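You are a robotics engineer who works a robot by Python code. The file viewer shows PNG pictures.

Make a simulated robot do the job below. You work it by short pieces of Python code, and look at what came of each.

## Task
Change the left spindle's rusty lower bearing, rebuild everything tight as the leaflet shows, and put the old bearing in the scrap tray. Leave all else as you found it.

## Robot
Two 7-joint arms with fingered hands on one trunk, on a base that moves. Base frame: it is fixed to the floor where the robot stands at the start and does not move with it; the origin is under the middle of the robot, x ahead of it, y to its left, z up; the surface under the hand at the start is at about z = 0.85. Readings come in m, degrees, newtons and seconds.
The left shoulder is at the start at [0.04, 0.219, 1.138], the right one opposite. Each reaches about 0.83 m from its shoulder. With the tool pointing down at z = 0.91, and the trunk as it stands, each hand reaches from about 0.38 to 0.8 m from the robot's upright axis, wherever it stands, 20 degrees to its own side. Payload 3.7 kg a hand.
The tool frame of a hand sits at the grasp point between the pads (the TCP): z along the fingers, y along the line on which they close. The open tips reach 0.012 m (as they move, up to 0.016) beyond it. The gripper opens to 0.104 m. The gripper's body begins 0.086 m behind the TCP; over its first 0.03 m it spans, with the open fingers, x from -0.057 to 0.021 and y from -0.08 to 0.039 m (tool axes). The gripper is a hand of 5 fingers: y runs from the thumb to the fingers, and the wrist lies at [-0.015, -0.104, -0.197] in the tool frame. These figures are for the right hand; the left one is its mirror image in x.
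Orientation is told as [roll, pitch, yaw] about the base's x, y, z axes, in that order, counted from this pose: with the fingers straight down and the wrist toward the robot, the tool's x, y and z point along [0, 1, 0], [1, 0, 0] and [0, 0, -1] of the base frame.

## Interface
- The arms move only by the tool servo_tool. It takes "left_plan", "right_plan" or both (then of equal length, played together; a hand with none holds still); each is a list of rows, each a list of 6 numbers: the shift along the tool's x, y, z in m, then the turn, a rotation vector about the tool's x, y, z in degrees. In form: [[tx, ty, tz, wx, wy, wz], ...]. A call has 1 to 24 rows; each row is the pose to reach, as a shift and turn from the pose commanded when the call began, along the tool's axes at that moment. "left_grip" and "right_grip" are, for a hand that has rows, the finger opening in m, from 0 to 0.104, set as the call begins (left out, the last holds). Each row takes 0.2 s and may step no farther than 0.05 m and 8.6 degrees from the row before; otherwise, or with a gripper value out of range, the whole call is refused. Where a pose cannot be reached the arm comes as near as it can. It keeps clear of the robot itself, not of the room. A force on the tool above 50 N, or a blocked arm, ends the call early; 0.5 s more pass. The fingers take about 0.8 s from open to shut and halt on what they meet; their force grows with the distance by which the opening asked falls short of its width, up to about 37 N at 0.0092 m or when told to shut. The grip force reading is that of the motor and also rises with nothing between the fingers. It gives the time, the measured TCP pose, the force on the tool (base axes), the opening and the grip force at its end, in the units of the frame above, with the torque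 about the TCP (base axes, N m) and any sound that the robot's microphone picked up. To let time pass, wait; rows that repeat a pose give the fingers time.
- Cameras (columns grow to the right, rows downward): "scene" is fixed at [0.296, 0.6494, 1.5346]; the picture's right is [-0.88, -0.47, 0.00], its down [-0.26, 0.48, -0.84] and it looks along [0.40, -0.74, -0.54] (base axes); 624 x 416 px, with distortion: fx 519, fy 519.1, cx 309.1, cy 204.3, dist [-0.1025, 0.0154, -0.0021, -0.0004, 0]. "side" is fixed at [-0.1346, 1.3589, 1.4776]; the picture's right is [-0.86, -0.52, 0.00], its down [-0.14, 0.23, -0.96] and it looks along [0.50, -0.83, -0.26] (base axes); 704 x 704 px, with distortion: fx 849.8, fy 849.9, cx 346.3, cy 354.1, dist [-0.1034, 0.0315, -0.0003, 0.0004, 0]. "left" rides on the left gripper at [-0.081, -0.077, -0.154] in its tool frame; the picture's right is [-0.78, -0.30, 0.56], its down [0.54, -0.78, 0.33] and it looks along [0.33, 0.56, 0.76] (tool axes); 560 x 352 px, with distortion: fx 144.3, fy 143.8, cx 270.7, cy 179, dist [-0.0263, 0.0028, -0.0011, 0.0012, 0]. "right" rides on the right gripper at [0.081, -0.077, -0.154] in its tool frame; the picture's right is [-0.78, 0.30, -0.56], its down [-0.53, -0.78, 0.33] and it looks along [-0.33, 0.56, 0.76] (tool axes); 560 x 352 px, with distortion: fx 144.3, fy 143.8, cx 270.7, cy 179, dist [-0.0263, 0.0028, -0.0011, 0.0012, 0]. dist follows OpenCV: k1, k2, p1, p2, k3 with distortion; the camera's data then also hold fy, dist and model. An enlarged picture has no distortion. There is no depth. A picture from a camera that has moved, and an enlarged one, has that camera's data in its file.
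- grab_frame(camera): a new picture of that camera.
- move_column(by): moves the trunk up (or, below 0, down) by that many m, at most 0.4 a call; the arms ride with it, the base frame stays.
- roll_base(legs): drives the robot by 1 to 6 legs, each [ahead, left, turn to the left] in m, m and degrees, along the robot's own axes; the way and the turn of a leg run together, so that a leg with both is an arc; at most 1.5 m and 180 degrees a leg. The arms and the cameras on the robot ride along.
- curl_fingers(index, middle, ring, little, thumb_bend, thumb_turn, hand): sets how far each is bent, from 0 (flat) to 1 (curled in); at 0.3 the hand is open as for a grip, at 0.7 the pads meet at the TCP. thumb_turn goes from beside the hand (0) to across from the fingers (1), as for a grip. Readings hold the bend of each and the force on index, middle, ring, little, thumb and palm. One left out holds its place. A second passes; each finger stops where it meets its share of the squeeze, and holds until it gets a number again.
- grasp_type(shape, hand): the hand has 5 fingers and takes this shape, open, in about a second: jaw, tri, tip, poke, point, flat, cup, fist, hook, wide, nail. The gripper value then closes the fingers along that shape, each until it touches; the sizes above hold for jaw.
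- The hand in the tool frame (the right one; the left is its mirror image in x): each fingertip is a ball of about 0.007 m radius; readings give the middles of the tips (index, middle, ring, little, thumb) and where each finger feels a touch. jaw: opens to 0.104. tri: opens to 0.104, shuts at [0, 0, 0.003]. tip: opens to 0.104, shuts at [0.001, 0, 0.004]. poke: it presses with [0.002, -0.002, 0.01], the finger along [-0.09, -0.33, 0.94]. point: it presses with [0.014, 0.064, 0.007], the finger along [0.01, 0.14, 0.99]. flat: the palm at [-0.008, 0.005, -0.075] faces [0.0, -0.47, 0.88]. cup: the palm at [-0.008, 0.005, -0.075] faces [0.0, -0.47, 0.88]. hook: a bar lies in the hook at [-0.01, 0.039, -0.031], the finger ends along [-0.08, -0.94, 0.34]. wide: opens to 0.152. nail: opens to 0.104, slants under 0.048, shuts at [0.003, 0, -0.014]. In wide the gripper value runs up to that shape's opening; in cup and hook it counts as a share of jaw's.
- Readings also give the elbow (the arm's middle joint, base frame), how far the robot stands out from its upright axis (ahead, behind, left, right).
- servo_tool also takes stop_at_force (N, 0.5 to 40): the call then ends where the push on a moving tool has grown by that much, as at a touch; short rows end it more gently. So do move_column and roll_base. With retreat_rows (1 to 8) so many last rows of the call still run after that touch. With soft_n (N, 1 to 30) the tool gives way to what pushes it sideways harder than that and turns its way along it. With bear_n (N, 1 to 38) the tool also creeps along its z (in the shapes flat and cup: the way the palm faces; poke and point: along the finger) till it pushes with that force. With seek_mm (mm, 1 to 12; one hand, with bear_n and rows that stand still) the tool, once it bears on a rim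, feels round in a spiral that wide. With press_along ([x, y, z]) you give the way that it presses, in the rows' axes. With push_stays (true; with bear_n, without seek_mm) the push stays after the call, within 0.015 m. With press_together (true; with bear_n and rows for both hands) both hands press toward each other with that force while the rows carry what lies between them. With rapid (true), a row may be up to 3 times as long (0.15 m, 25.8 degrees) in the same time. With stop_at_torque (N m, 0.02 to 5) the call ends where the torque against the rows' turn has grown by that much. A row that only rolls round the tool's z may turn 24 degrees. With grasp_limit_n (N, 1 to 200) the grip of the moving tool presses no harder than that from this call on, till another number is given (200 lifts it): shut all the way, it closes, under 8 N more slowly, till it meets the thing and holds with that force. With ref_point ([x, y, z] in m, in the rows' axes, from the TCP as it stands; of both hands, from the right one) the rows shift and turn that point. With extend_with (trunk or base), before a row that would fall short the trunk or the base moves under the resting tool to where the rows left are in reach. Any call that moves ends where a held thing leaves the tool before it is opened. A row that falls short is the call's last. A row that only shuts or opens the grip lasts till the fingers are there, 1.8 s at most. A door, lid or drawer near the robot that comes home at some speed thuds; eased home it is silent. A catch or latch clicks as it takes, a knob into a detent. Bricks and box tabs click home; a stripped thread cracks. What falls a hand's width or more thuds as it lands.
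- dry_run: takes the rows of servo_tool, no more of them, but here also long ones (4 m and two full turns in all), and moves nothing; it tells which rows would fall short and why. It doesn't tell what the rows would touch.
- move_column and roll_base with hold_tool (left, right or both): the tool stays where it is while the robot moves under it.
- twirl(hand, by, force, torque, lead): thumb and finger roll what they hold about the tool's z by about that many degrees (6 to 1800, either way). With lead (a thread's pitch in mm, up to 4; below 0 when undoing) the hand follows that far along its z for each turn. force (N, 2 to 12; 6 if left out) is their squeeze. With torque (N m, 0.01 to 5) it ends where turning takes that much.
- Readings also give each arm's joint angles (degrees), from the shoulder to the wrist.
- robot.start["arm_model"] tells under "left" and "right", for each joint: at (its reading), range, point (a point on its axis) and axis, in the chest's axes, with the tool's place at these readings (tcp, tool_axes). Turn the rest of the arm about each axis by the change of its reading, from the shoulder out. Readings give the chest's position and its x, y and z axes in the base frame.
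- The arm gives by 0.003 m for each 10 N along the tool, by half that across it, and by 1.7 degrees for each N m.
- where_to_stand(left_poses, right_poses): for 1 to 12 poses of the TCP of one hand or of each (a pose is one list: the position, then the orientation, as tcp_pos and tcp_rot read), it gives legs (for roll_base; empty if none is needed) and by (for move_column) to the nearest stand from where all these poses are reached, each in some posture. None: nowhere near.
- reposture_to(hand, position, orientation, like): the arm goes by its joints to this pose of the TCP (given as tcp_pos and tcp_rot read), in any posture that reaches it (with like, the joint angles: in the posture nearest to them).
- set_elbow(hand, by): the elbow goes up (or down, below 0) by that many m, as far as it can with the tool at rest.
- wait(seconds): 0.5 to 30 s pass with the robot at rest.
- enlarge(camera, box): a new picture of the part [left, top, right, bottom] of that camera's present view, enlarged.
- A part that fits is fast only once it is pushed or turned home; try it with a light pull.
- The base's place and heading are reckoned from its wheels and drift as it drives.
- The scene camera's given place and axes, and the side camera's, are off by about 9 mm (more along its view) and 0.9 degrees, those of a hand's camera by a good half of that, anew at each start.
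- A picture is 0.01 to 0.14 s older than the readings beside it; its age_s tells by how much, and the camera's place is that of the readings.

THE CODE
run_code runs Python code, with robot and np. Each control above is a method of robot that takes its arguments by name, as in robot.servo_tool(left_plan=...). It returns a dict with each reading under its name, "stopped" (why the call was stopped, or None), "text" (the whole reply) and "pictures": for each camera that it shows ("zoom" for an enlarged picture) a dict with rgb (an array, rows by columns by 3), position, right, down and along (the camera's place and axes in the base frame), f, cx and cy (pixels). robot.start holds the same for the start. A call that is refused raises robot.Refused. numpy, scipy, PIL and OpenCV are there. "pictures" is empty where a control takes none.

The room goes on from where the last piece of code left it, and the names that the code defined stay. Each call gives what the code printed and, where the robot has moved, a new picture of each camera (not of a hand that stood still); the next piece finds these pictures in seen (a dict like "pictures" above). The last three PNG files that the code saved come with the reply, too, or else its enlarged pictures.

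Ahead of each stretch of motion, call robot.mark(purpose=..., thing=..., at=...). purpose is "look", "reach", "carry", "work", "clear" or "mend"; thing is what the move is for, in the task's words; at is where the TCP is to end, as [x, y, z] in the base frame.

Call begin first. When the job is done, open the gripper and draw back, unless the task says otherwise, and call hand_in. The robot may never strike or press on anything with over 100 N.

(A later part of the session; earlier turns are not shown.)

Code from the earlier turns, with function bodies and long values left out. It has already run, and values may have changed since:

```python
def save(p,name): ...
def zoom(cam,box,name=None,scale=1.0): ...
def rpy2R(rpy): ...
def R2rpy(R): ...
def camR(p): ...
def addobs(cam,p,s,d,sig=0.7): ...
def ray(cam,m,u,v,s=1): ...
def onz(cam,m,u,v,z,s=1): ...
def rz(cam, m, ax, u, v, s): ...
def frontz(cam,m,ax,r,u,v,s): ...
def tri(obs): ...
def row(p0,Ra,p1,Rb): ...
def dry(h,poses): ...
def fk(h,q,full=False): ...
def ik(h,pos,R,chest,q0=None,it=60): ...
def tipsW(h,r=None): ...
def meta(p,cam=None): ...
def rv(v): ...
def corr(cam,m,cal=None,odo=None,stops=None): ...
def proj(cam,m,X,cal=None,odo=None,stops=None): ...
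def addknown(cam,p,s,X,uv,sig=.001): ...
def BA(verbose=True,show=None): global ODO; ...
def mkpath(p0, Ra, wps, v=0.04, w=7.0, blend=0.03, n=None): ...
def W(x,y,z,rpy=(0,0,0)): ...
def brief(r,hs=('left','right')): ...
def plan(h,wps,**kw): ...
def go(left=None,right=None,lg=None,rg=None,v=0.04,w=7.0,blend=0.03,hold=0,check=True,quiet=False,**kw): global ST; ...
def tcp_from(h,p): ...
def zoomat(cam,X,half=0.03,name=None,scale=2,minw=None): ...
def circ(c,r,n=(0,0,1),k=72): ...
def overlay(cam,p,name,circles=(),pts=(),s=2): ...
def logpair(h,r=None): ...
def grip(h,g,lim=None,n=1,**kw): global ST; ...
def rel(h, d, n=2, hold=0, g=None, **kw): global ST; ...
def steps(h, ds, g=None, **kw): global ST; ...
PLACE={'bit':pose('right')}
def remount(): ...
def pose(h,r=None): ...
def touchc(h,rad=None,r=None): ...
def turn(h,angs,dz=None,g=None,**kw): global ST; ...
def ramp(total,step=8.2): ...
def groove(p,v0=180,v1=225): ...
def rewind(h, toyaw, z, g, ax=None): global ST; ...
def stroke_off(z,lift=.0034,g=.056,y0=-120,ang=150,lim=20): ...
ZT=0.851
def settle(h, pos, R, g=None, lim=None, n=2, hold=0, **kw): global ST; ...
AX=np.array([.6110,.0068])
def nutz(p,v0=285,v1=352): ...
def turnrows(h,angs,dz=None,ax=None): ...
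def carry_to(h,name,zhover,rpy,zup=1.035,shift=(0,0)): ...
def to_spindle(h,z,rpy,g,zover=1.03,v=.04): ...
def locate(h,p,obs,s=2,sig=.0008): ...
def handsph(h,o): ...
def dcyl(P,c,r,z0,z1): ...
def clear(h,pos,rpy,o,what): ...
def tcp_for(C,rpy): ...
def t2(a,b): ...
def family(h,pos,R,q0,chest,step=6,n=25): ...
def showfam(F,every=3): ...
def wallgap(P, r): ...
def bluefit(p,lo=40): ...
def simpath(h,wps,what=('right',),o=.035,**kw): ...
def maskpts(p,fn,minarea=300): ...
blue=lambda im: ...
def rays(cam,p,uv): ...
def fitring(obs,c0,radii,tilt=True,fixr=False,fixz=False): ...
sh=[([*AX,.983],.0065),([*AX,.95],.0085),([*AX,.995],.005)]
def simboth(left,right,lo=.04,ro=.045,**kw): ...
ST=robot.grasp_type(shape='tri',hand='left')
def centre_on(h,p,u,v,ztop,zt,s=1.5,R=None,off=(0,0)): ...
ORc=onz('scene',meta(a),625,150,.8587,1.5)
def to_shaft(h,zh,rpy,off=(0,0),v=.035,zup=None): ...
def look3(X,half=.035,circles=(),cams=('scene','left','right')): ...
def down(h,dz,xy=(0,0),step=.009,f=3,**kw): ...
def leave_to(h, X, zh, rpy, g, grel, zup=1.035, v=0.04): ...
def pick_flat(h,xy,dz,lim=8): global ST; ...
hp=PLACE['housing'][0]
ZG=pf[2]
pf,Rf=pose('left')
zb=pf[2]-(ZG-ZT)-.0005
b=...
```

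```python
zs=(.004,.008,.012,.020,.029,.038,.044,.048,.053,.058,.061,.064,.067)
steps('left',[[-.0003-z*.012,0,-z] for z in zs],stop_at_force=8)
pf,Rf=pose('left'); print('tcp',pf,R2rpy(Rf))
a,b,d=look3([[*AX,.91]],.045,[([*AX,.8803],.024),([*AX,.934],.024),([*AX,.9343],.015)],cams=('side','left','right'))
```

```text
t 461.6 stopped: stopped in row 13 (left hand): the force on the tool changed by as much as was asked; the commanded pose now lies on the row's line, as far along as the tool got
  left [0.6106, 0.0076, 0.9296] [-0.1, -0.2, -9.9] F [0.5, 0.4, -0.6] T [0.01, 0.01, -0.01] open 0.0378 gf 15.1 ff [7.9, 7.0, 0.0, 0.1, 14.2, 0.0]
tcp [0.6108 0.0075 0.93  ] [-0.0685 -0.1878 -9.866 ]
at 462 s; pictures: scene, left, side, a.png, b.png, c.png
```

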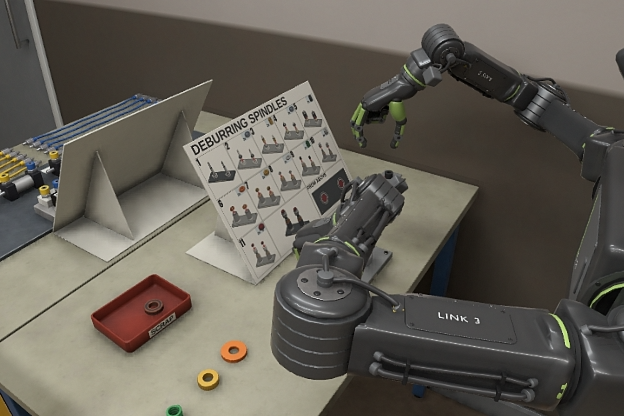

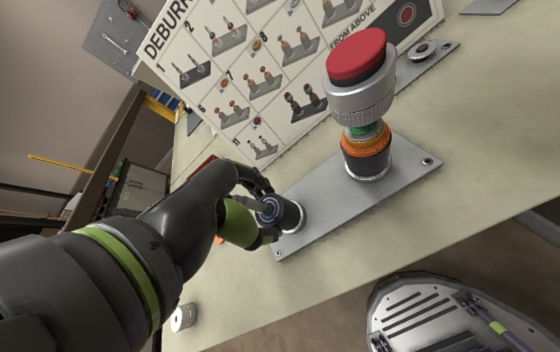

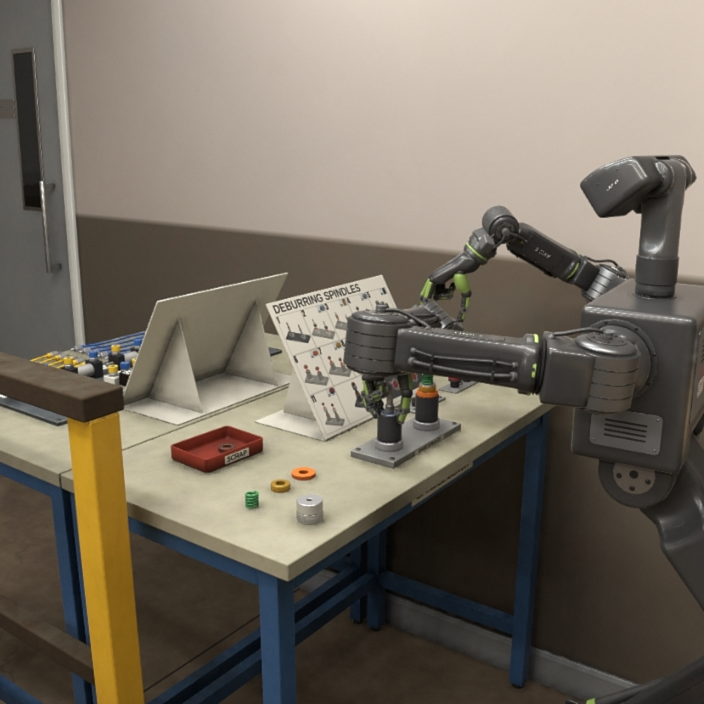

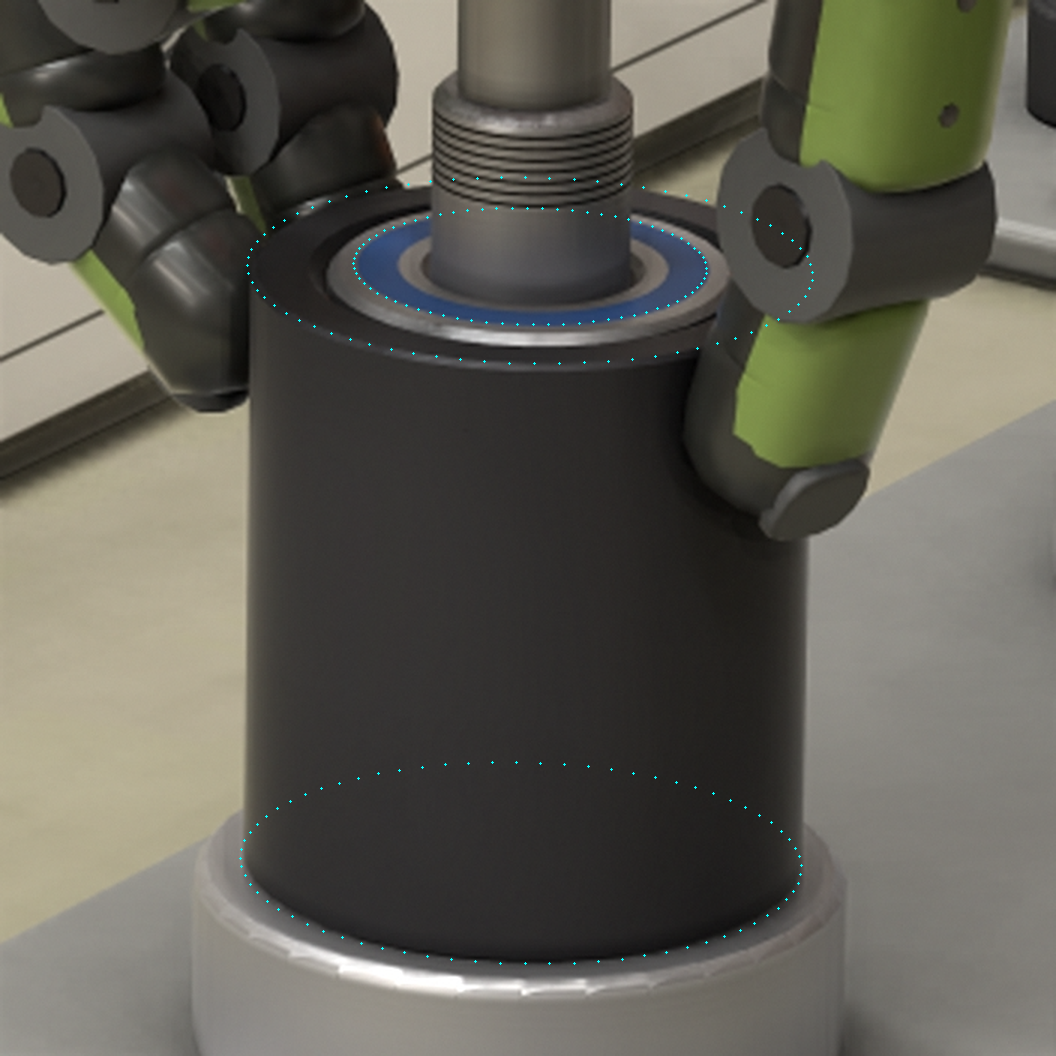

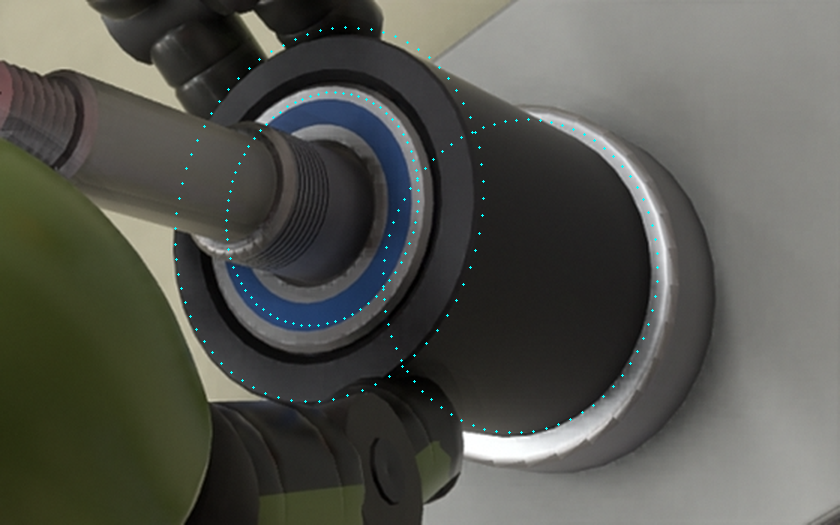

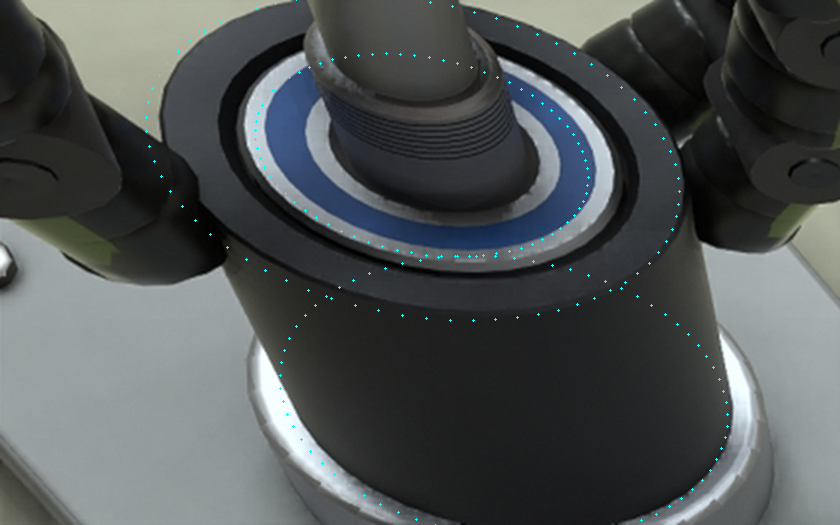

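```python
robot.mark(purpose='clear',thing='housing',at=[AX[0],AX[1],1.035])
grip('left',.06,n=1)
robot.mark(purpose='reach',thing='orange ring',at=[float(ORc[0]),float(ORc[1]),.862])
leave_to('left',ORc+[.001,0,0],.872,(0,-1.2,-10),.055,None)
pf,Rf=pose('left'); print('tcp',pf,R2rpy(Rf),ST['left_fingertips'])
b=zoomat('left',[ORc],.04,None); overlay('left',b,'b.png',circles=[([pf[0],pf[1],.8587],.0215)],s=1.5)
a=zoomat('side',[ORc],.04,None); overlay('side',a,'a.png',circles=[([pf[0],pf[1],.8587],.0215)],s=1)
```

```text
t 462.9 stopped: None
  left [0.6105, 0.0069, 0.9295] [0.0, -0.1, -9.9] F [0.22, 0.12, 0.13] T [-0.04, -0.01, 0.04] open 0.0611 gf 0.0 ff [0.0, 0.1, 0.0, 0.0, 0.1, 0.0]
   tips [-0.0087, 0.037, 0.0038] [0.0077, 0.0389, 0.0036] [0.0002, -0.0394, 0.0032]
t 465.7 stopped: None
  left [0.6923, 0.1874, 0.869] [0.1, -0.8, -10.4] F [0.1, -0.3, -0.3] T [0.0, -0.03, 0.02] open 0.0552 gf 0.0 ff [0.1, 0.0, 0.1, 0.0, 0.0, 0.0]
tcp [0.6918 0.1881 0.8695] [  0.072   -0.8479 -10.3717] [[-0.0091, 0.0349, 0.0035], [0.0081, 0.0346, 0.0038], [0.024, -0.0066, -0.0559], [0.0358, -0.0082, -0.0623], [0.0, -0.0352, 0.0032]]
at 466 s; pictures: scene, left, side, b.png, a.png
```

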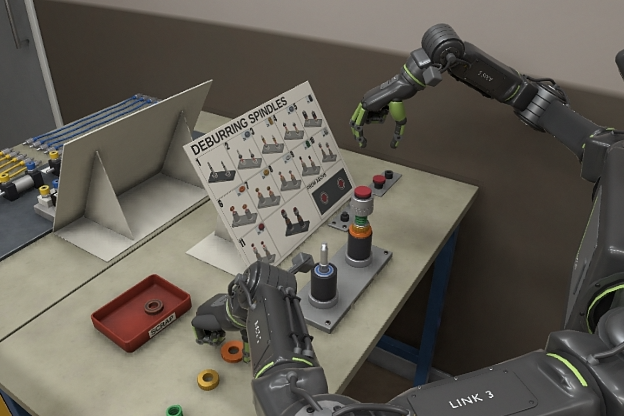

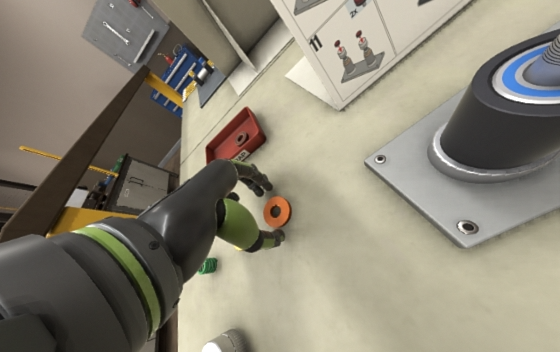

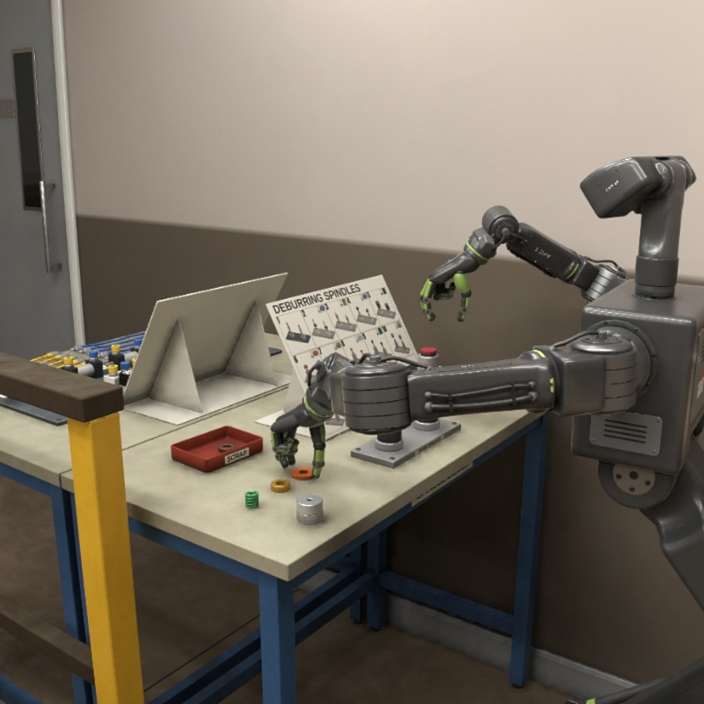

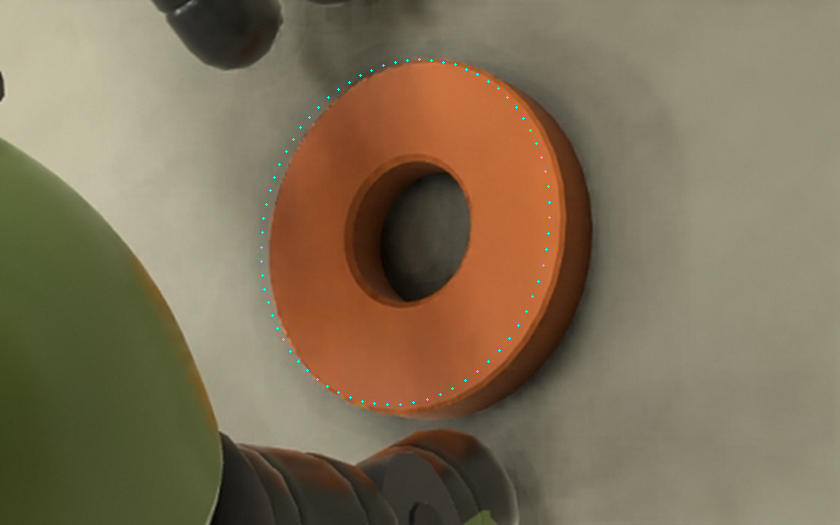

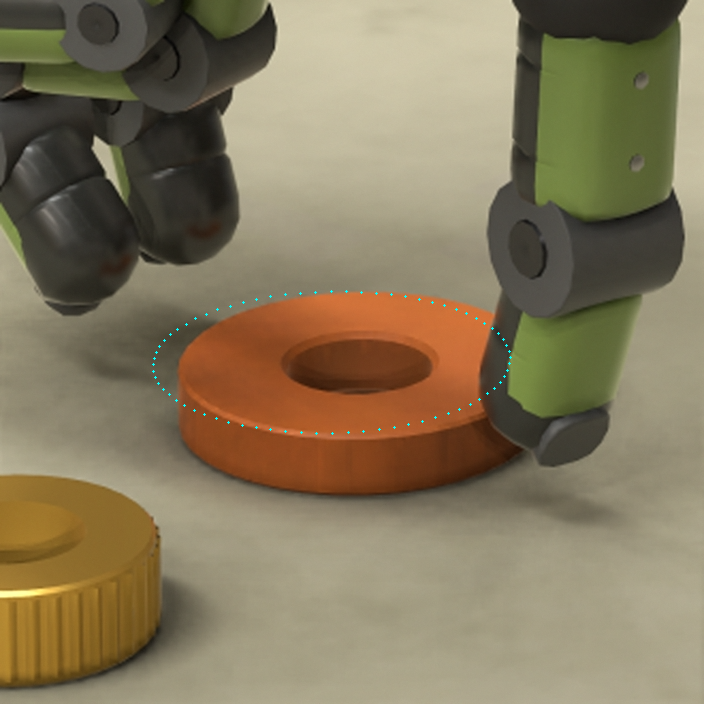

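```python
pick_flat('left',(-.0022,-.0012),-.008,lim=6)
pf,Rf=pose('left'); print('tcp',pf,R2rpy(Rf)); ZG=pf[2]
a=zoomat('side',[ORc],.035,'a.png',1)
robot.mark(purpose='carry',thing='orange ring',at=[AX[0],AX[1],.945])
steps('left',[[0,0,.003],[0,0,.008],[0,0,.012],[0,0,.012]]); touchc('left'); print(ST.get('left_touch'),ST['left_fingertips'])
pf,Rf=pose('left'); b=zoomat('left',[ORc+[0,0,pf[2]-ZG]],.04,'b.png',1.5); d=zoomat('side',[ORc+[0,0,pf[2]-ZG]],.035,'c.png',1)
```

```text
t 467.4 stopped: stopped in row 5 (left hand): the force on the tool changed by as much as was asked; the commanded pose now lies on the row's line, as far along as the tool got
  left [0.688, 0.1859, 0.862] [0.1, -0.8, -10.4] F [-0.5, -0.4, 0.9] T [-0.01, -0.01, 0.01] open 0.0553 gf 0.0 ff [0.0, 0.0, 0.0, 0.1, 0.8, 0.0]
t 469.5 stopped: None
  left [0.6877, 0.186, 0.8623] [0.1, -0.8, -10.4] F [-0.64, 0.23, 3.29] T [0.02, 0.09, -0.02] open 0.0349 gf 6.1 ff [3.1, 2.2, 0.0, 0.0, 7.0, 0.0]
[[-0.0079, 0.0183, 0.0053], [0.0069, 0.0186, 0.0046], None, None, [-0.0006, -0.026, 0.0058]] [[-0.0092, 0.0222, 0.0031], [0.0076, 0.0227, 0.0028], [0.0245, -0.007, -0.0637], [0.036, -0.0067, -0.0688], [0.0002, -0.0295, 0.0025]]
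tcp [0.6881 0.1866 0.8625] [  0.0845  -0.7576 -10.3389]
t 470.4 stopped: None
  left [0.6892, 0.187, 0.8719] [0.2, -0.8, -10.5] F [-0.2, -0.4, 0.7] T [-0.01, 0.0, 0.02] open 0.0346 gf 6.1 ff [3.2, 2.1, 0.1, 0.0, 5.0, 0.0]
   touch centre [-0.1 -2.4 22. ] z [6.5 5.7 5.9]
[[-0.0078, 0.0181, 0.0065], [0.0071, 0.0183, 0.0057], None, None, [-0.0003, -0.0244, 0.0059]] [[-0.0092, 0.0222, 0.0031], [0.0076, 0.0226, 0.0046], [0.0249, -0.0049, -0.0649], [0.037, -0.0064, -0.071], [0.0002, -0.0295, 0.0025]]
at 470 s; pictures: scene, left, side, a.png, b.png, c.png
```

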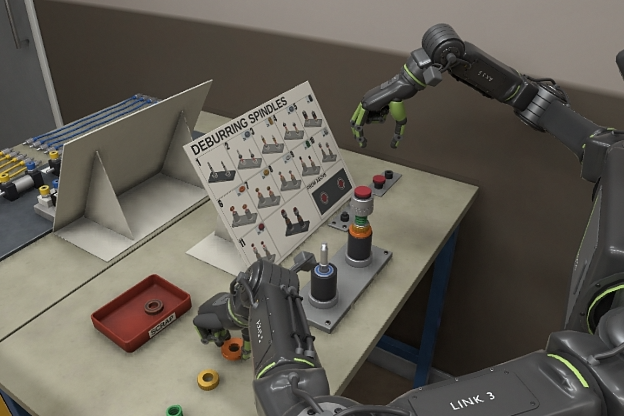

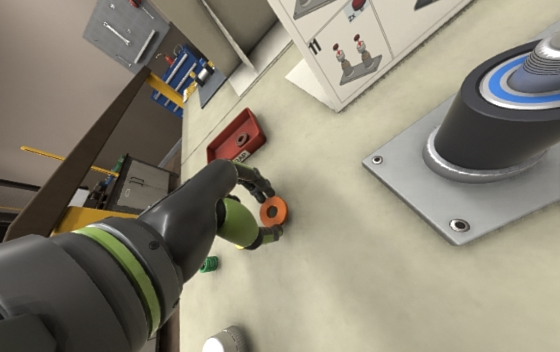

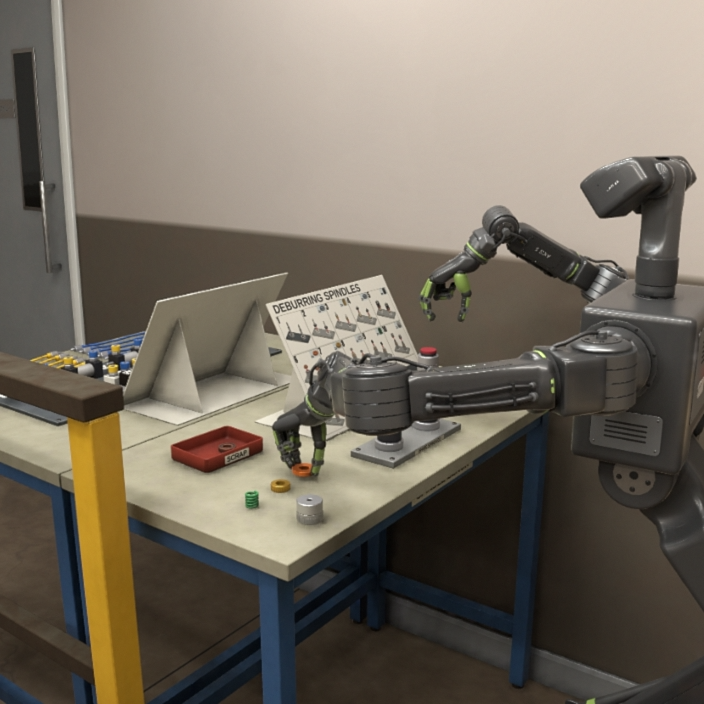

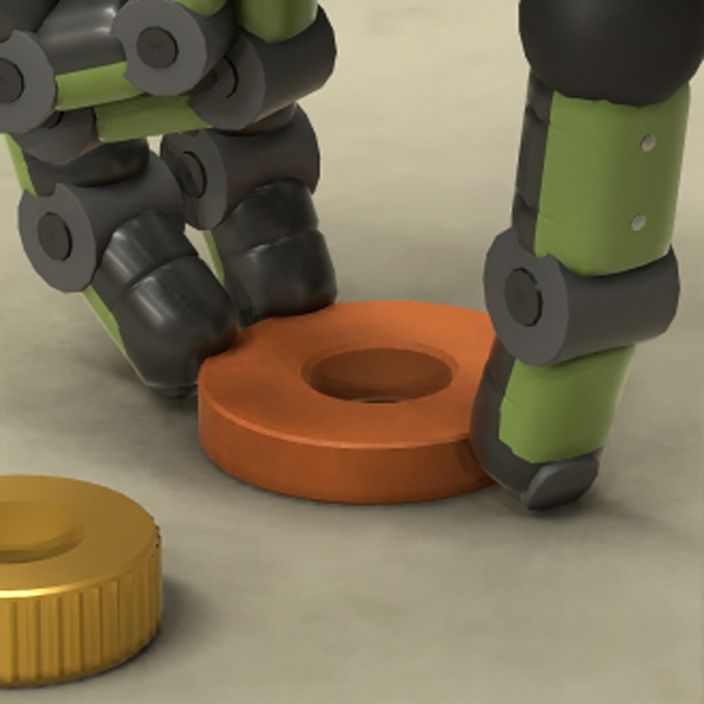

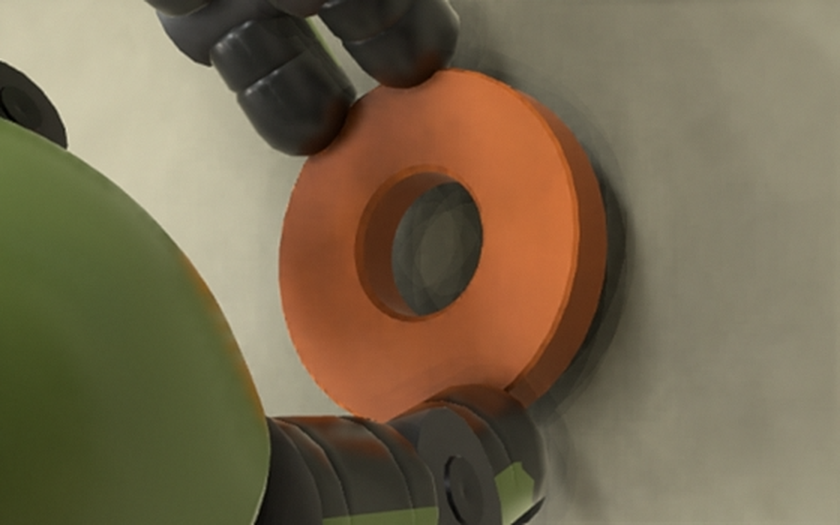

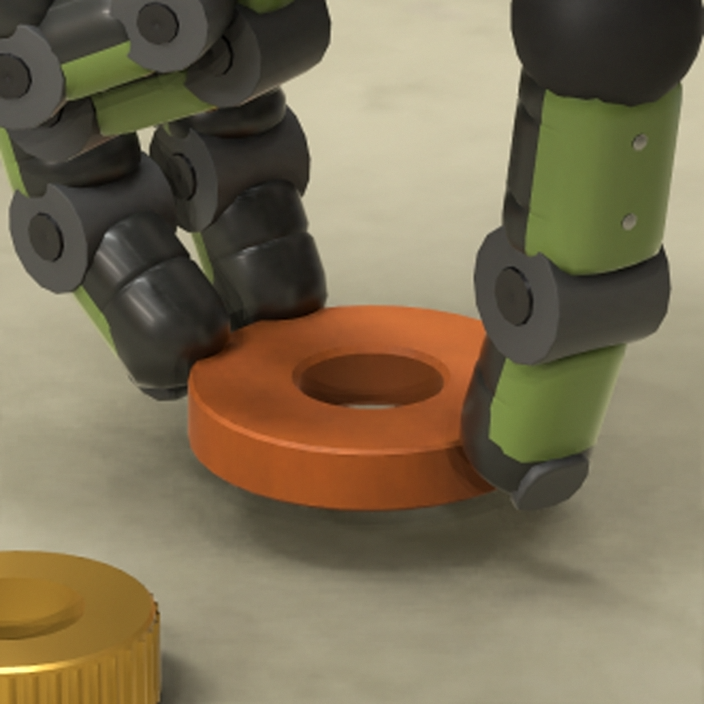

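```python
ST=robot.wait(seconds=2.5); brief(ST,['left']); print(ST.get('left_touch'),ST['left_fingertips'])
d2=zoomat('side',[ORc+[0,0,pf[2]-ZG]],.035,'c.png',1)
```

```text
t 472.9 stopped: None
  left [0.6891, 0.1869, 0.8717] [0.1, -0.8, -10.5] F [-0.07, -0.13, -0.34] T [0.02, -0.01, -0.03] open 0.0355 gf 5.8 ff [3.6, 2.0, 0.1, 0.0, 5.5, 0.0]
[[-0.0071, 0.019, 0.0059], [0.0074, 0.0174, 0.0059], None, None, [-0.002, -0.0223, 0.0049]] [[-0.0092, 0.0222, 0.0031], [0.0076, 0.0226, 0.0046], [0.025, -0.0044, -0.0663], [0.037, -0.0064, -0.071], [-0.0018, -0.0292, 0.0027]]
at 473 s; pictures: scene, side, c.png
```

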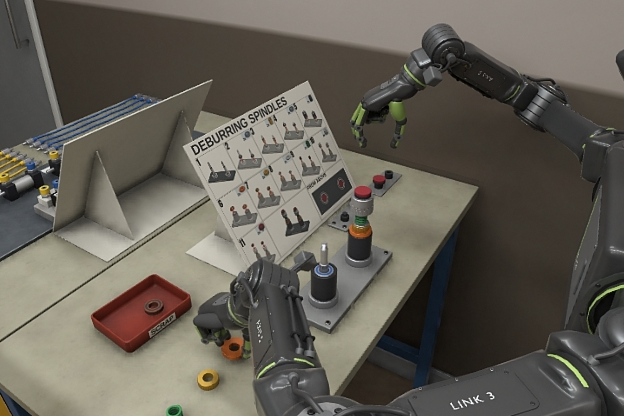

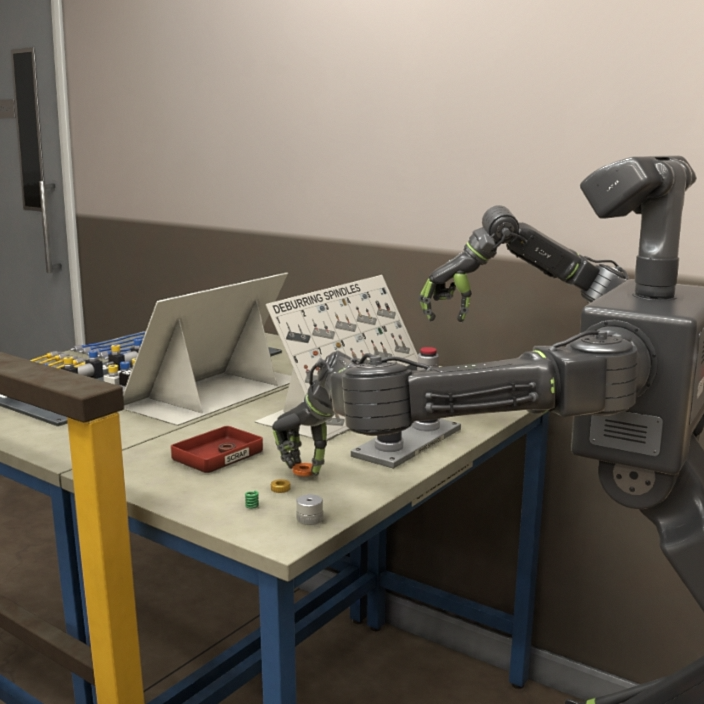

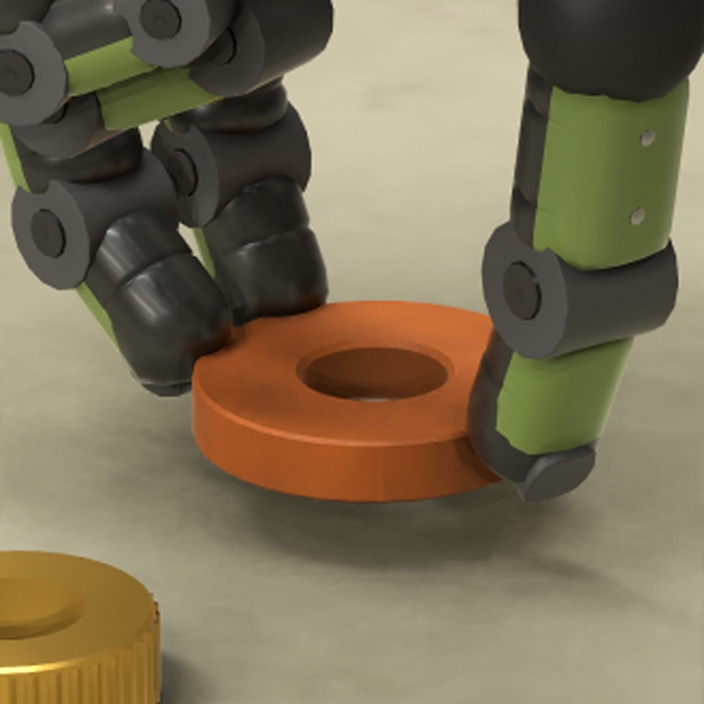

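```python
for k in range(2):
    ST=robot.wait(seconds=2); print(ST['left_opening'],ST['left_grasp_force'],ST['left_finger forces'],ST.get('left_touch'),ST['left_fingertips'][0],ST['left_fingertips'][1],ST['left_fingertips'][4])
d3=zoomat('side',[ORc+[0,0,pf[2]-ZG]],.035,'c.png',1)
```

```text
0.0351 5.8 [3.3, 2.1, 0.0, 0.0, 5.1, 0.0] [[-0.0081, 0.018, 0.0063], [0.0069, 0.0173, 0.0064], None, None, [-0.0006, -0.0239, 0.0058]] [-0.0092, 0.0222, 0.0031] [0.0087, 0.0223, 0.0028] [-0.0001, -0.0286, 0.0028]
0.0362 4.6 [2.6, 1.1, 0.0, 0.1, 3.8, 0.1] [[-0.0081, 0.0181, 0.0058], [0.0063, 0.0177, 0.006], None, None, [-0.0005, -0.024, 0.0049]] [-0.0092, 0.0222, 0.0031] [0.0095, 0.023, 0.0047] [-0.0001, -0.0286, 0.0028]
at 477 s; pictures: scene, side, c.png
```

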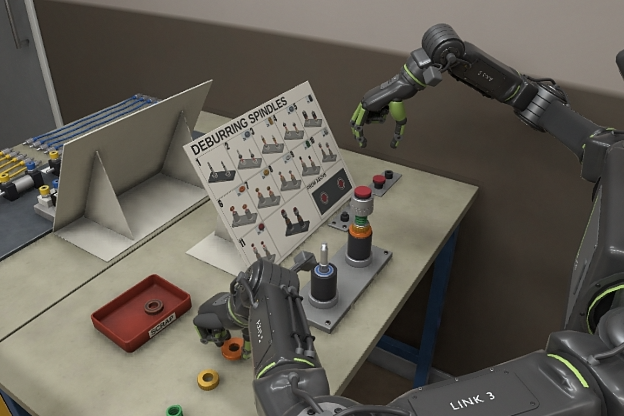

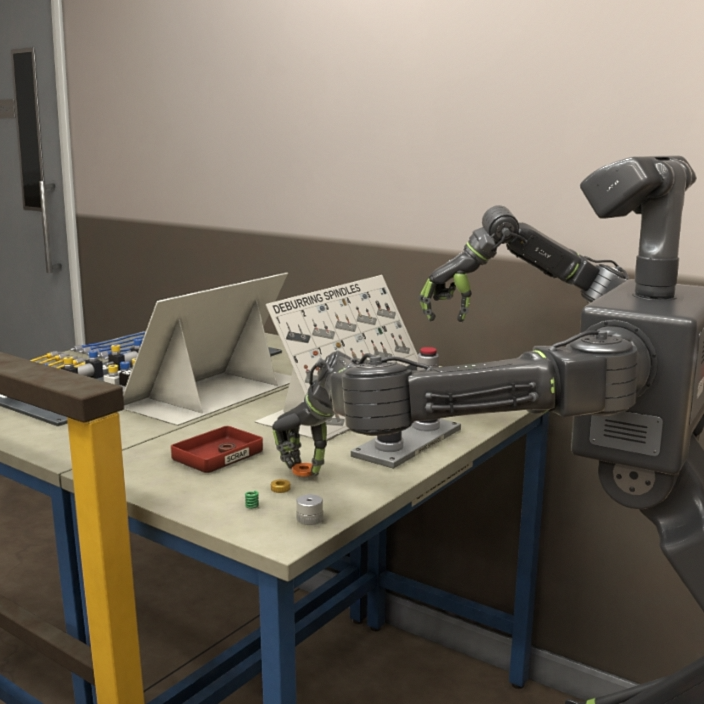

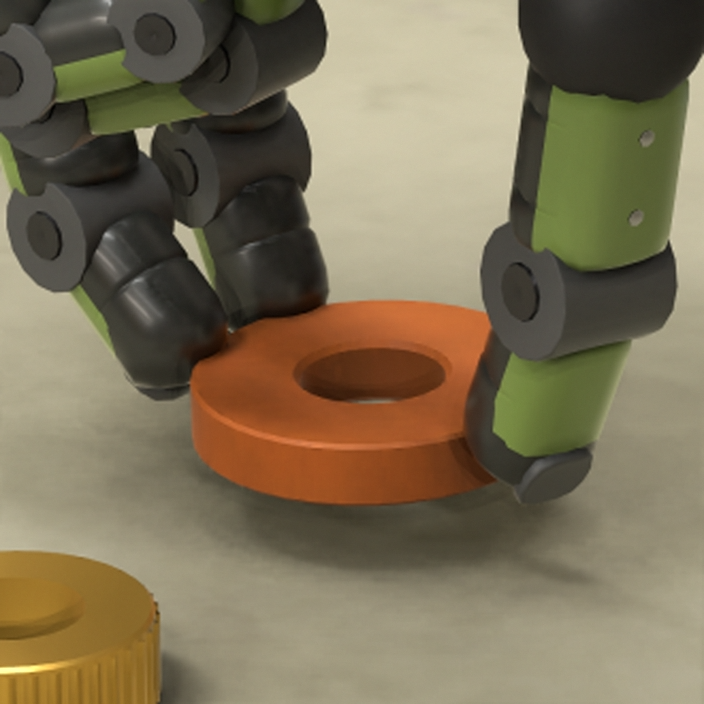

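```python
to_shaft('left',1.013,(0,-.8,-10),off=(.0025,.0005),v=.026,zup=.93)
pf,Rf=pose('left'); print('tcp',pf,R2rpy(Rf)); touchc('left')
a,b,d=look3([[*AX,1.0]],.032,sh+[([*AX,pf[2]-.0045],.0215)],cams=('side','left','right'))
```

```text
t 480.0 stopped: None
  left [0.6119, 0.0059, 1.0142] [0.2, -0.7, -10.0] F [-0.4, -0.6, 0.2] T [-0.02, -0.03, 0.0] open 0.0362 gf 4.2 ff [2.5, 1.3, 0.1, 0.0, 3.8, 0.0]
tcp [0.6126 0.0063 1.0146] [ 0.1858 -0.7422 -9.8772]
   touch centre [-0.1 -1.7 21. ] z [6.5 6.6 4.5]
at 480 s; pictures: scene, left, side, a.png, b.png, c.png
```

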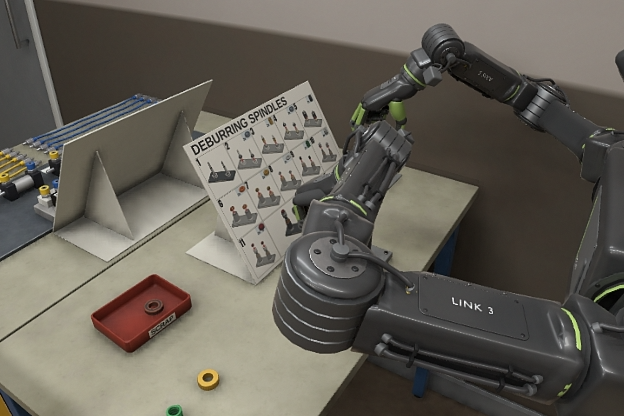

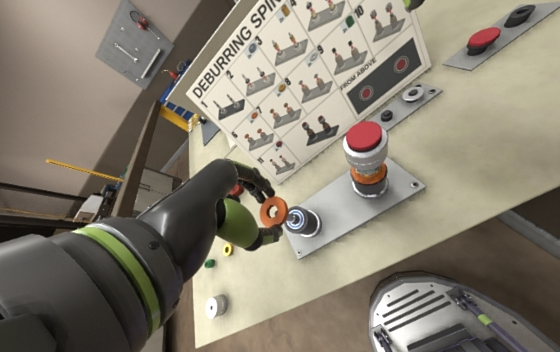

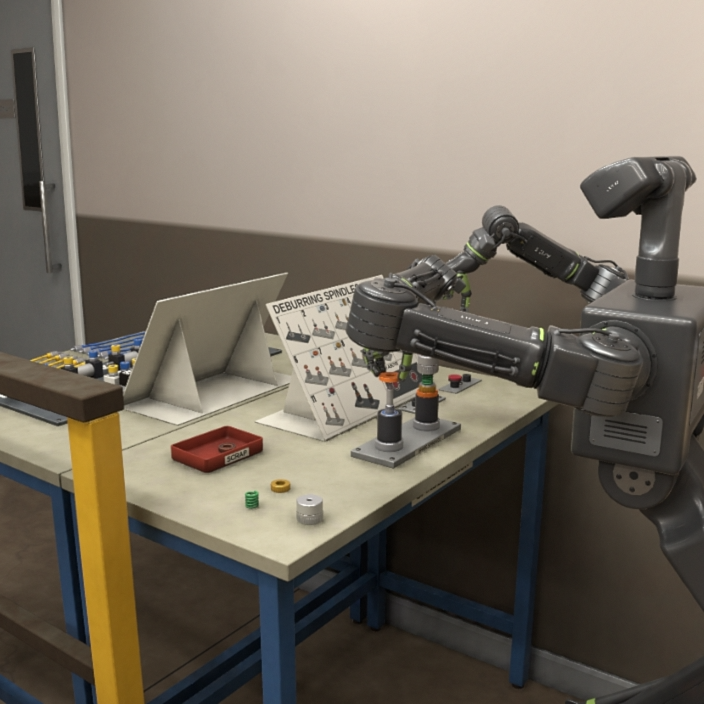

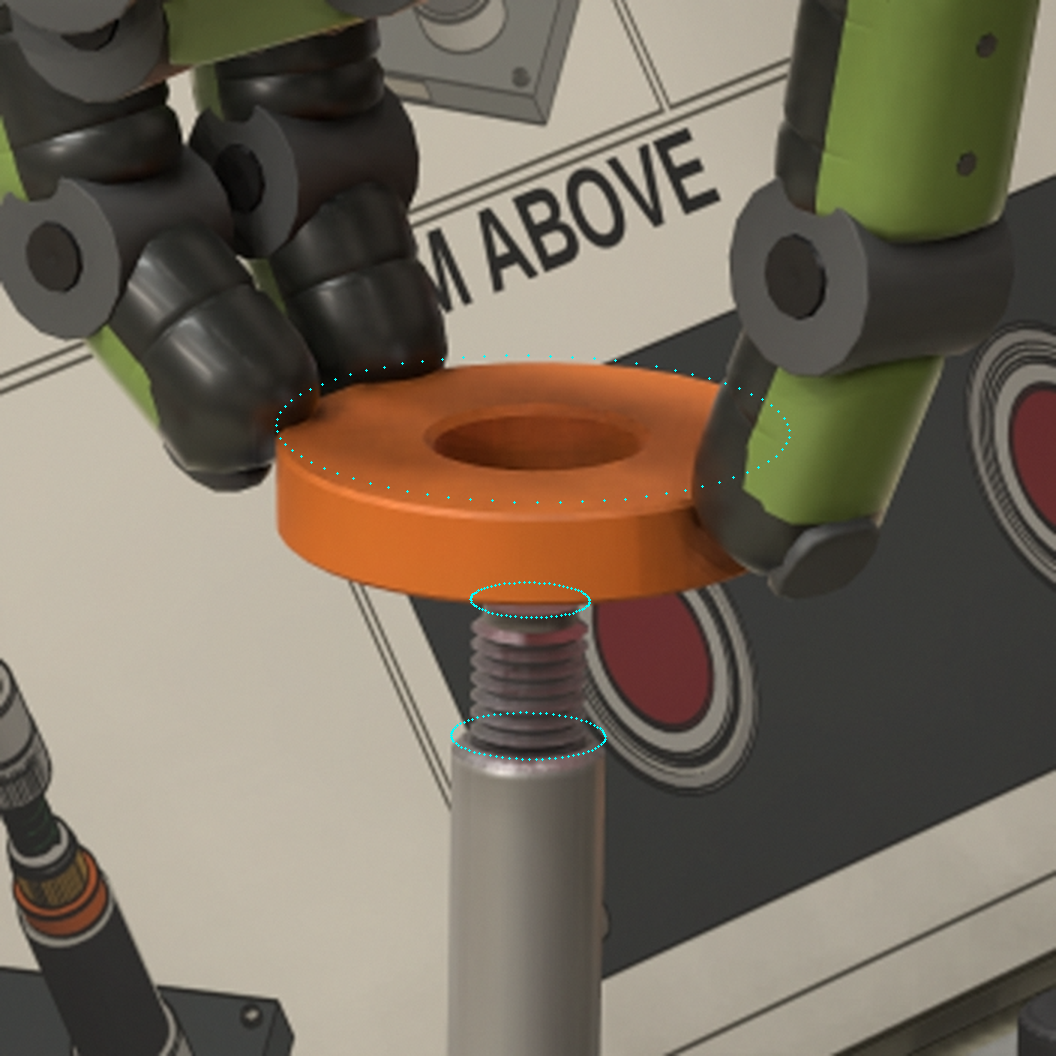

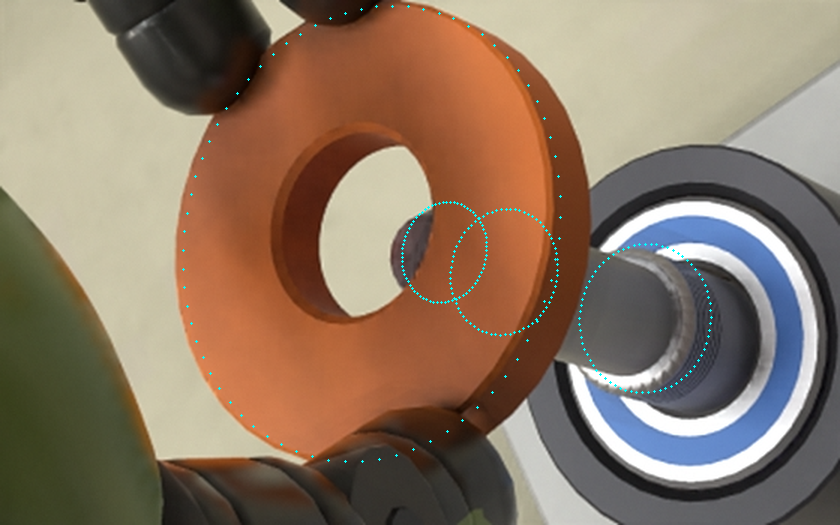

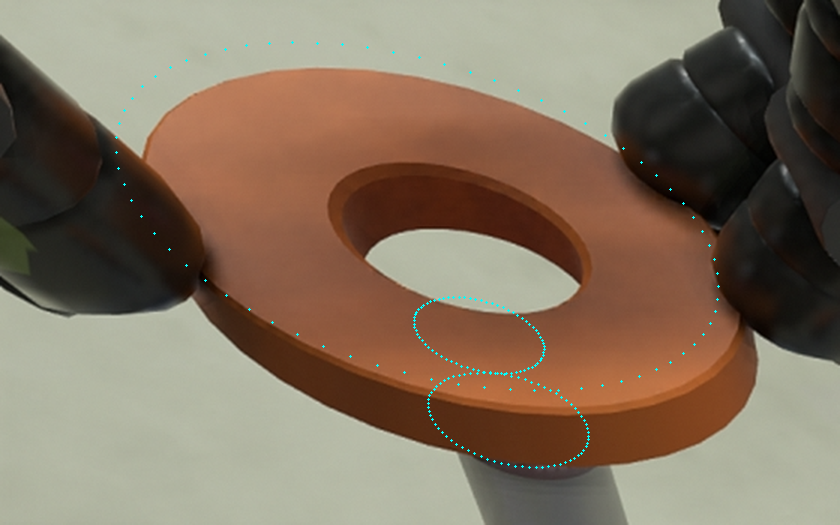

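```python
zs=(.003,.009,.018,.028,.038,.046,.050,.054,.058,.063,.067,.070,.073)
steps('left',[[-.0002-z*.008,.0011,-z] for z in zs],stop_at_force=4)
pf,Rf=pose('left'); print('tcp',pf,R2rpy(Rf))
a,b,d=look3([[*AX,.94]],.035,[([*AX,.9417],.0215),([*AX,.934],.024)],cams=('side','left','right'))
```

```text
t 483.9 stopped: stopped in row 13 (left hand): the force on the tool changed by as much as was asked; the commanded pose now lies on the row's line, as far along as the tool got
  left [0.613, 0.0067, 0.947] [0.2, -0.7, -10.0] F [-0.5, 1.2, 2.8] T [-0.01, 0.03, -0.01] open 0.036 gf 5.3 ff [3.5, 1.8, 0.0, 0.0, 5.8, 0.0]
tcp [0.6124 0.0074 0.9472] [ 0.1753 -0.7671 -9.9372]
at 484 s; pictures: scene, left, side, a.png, b.png, c.png
```

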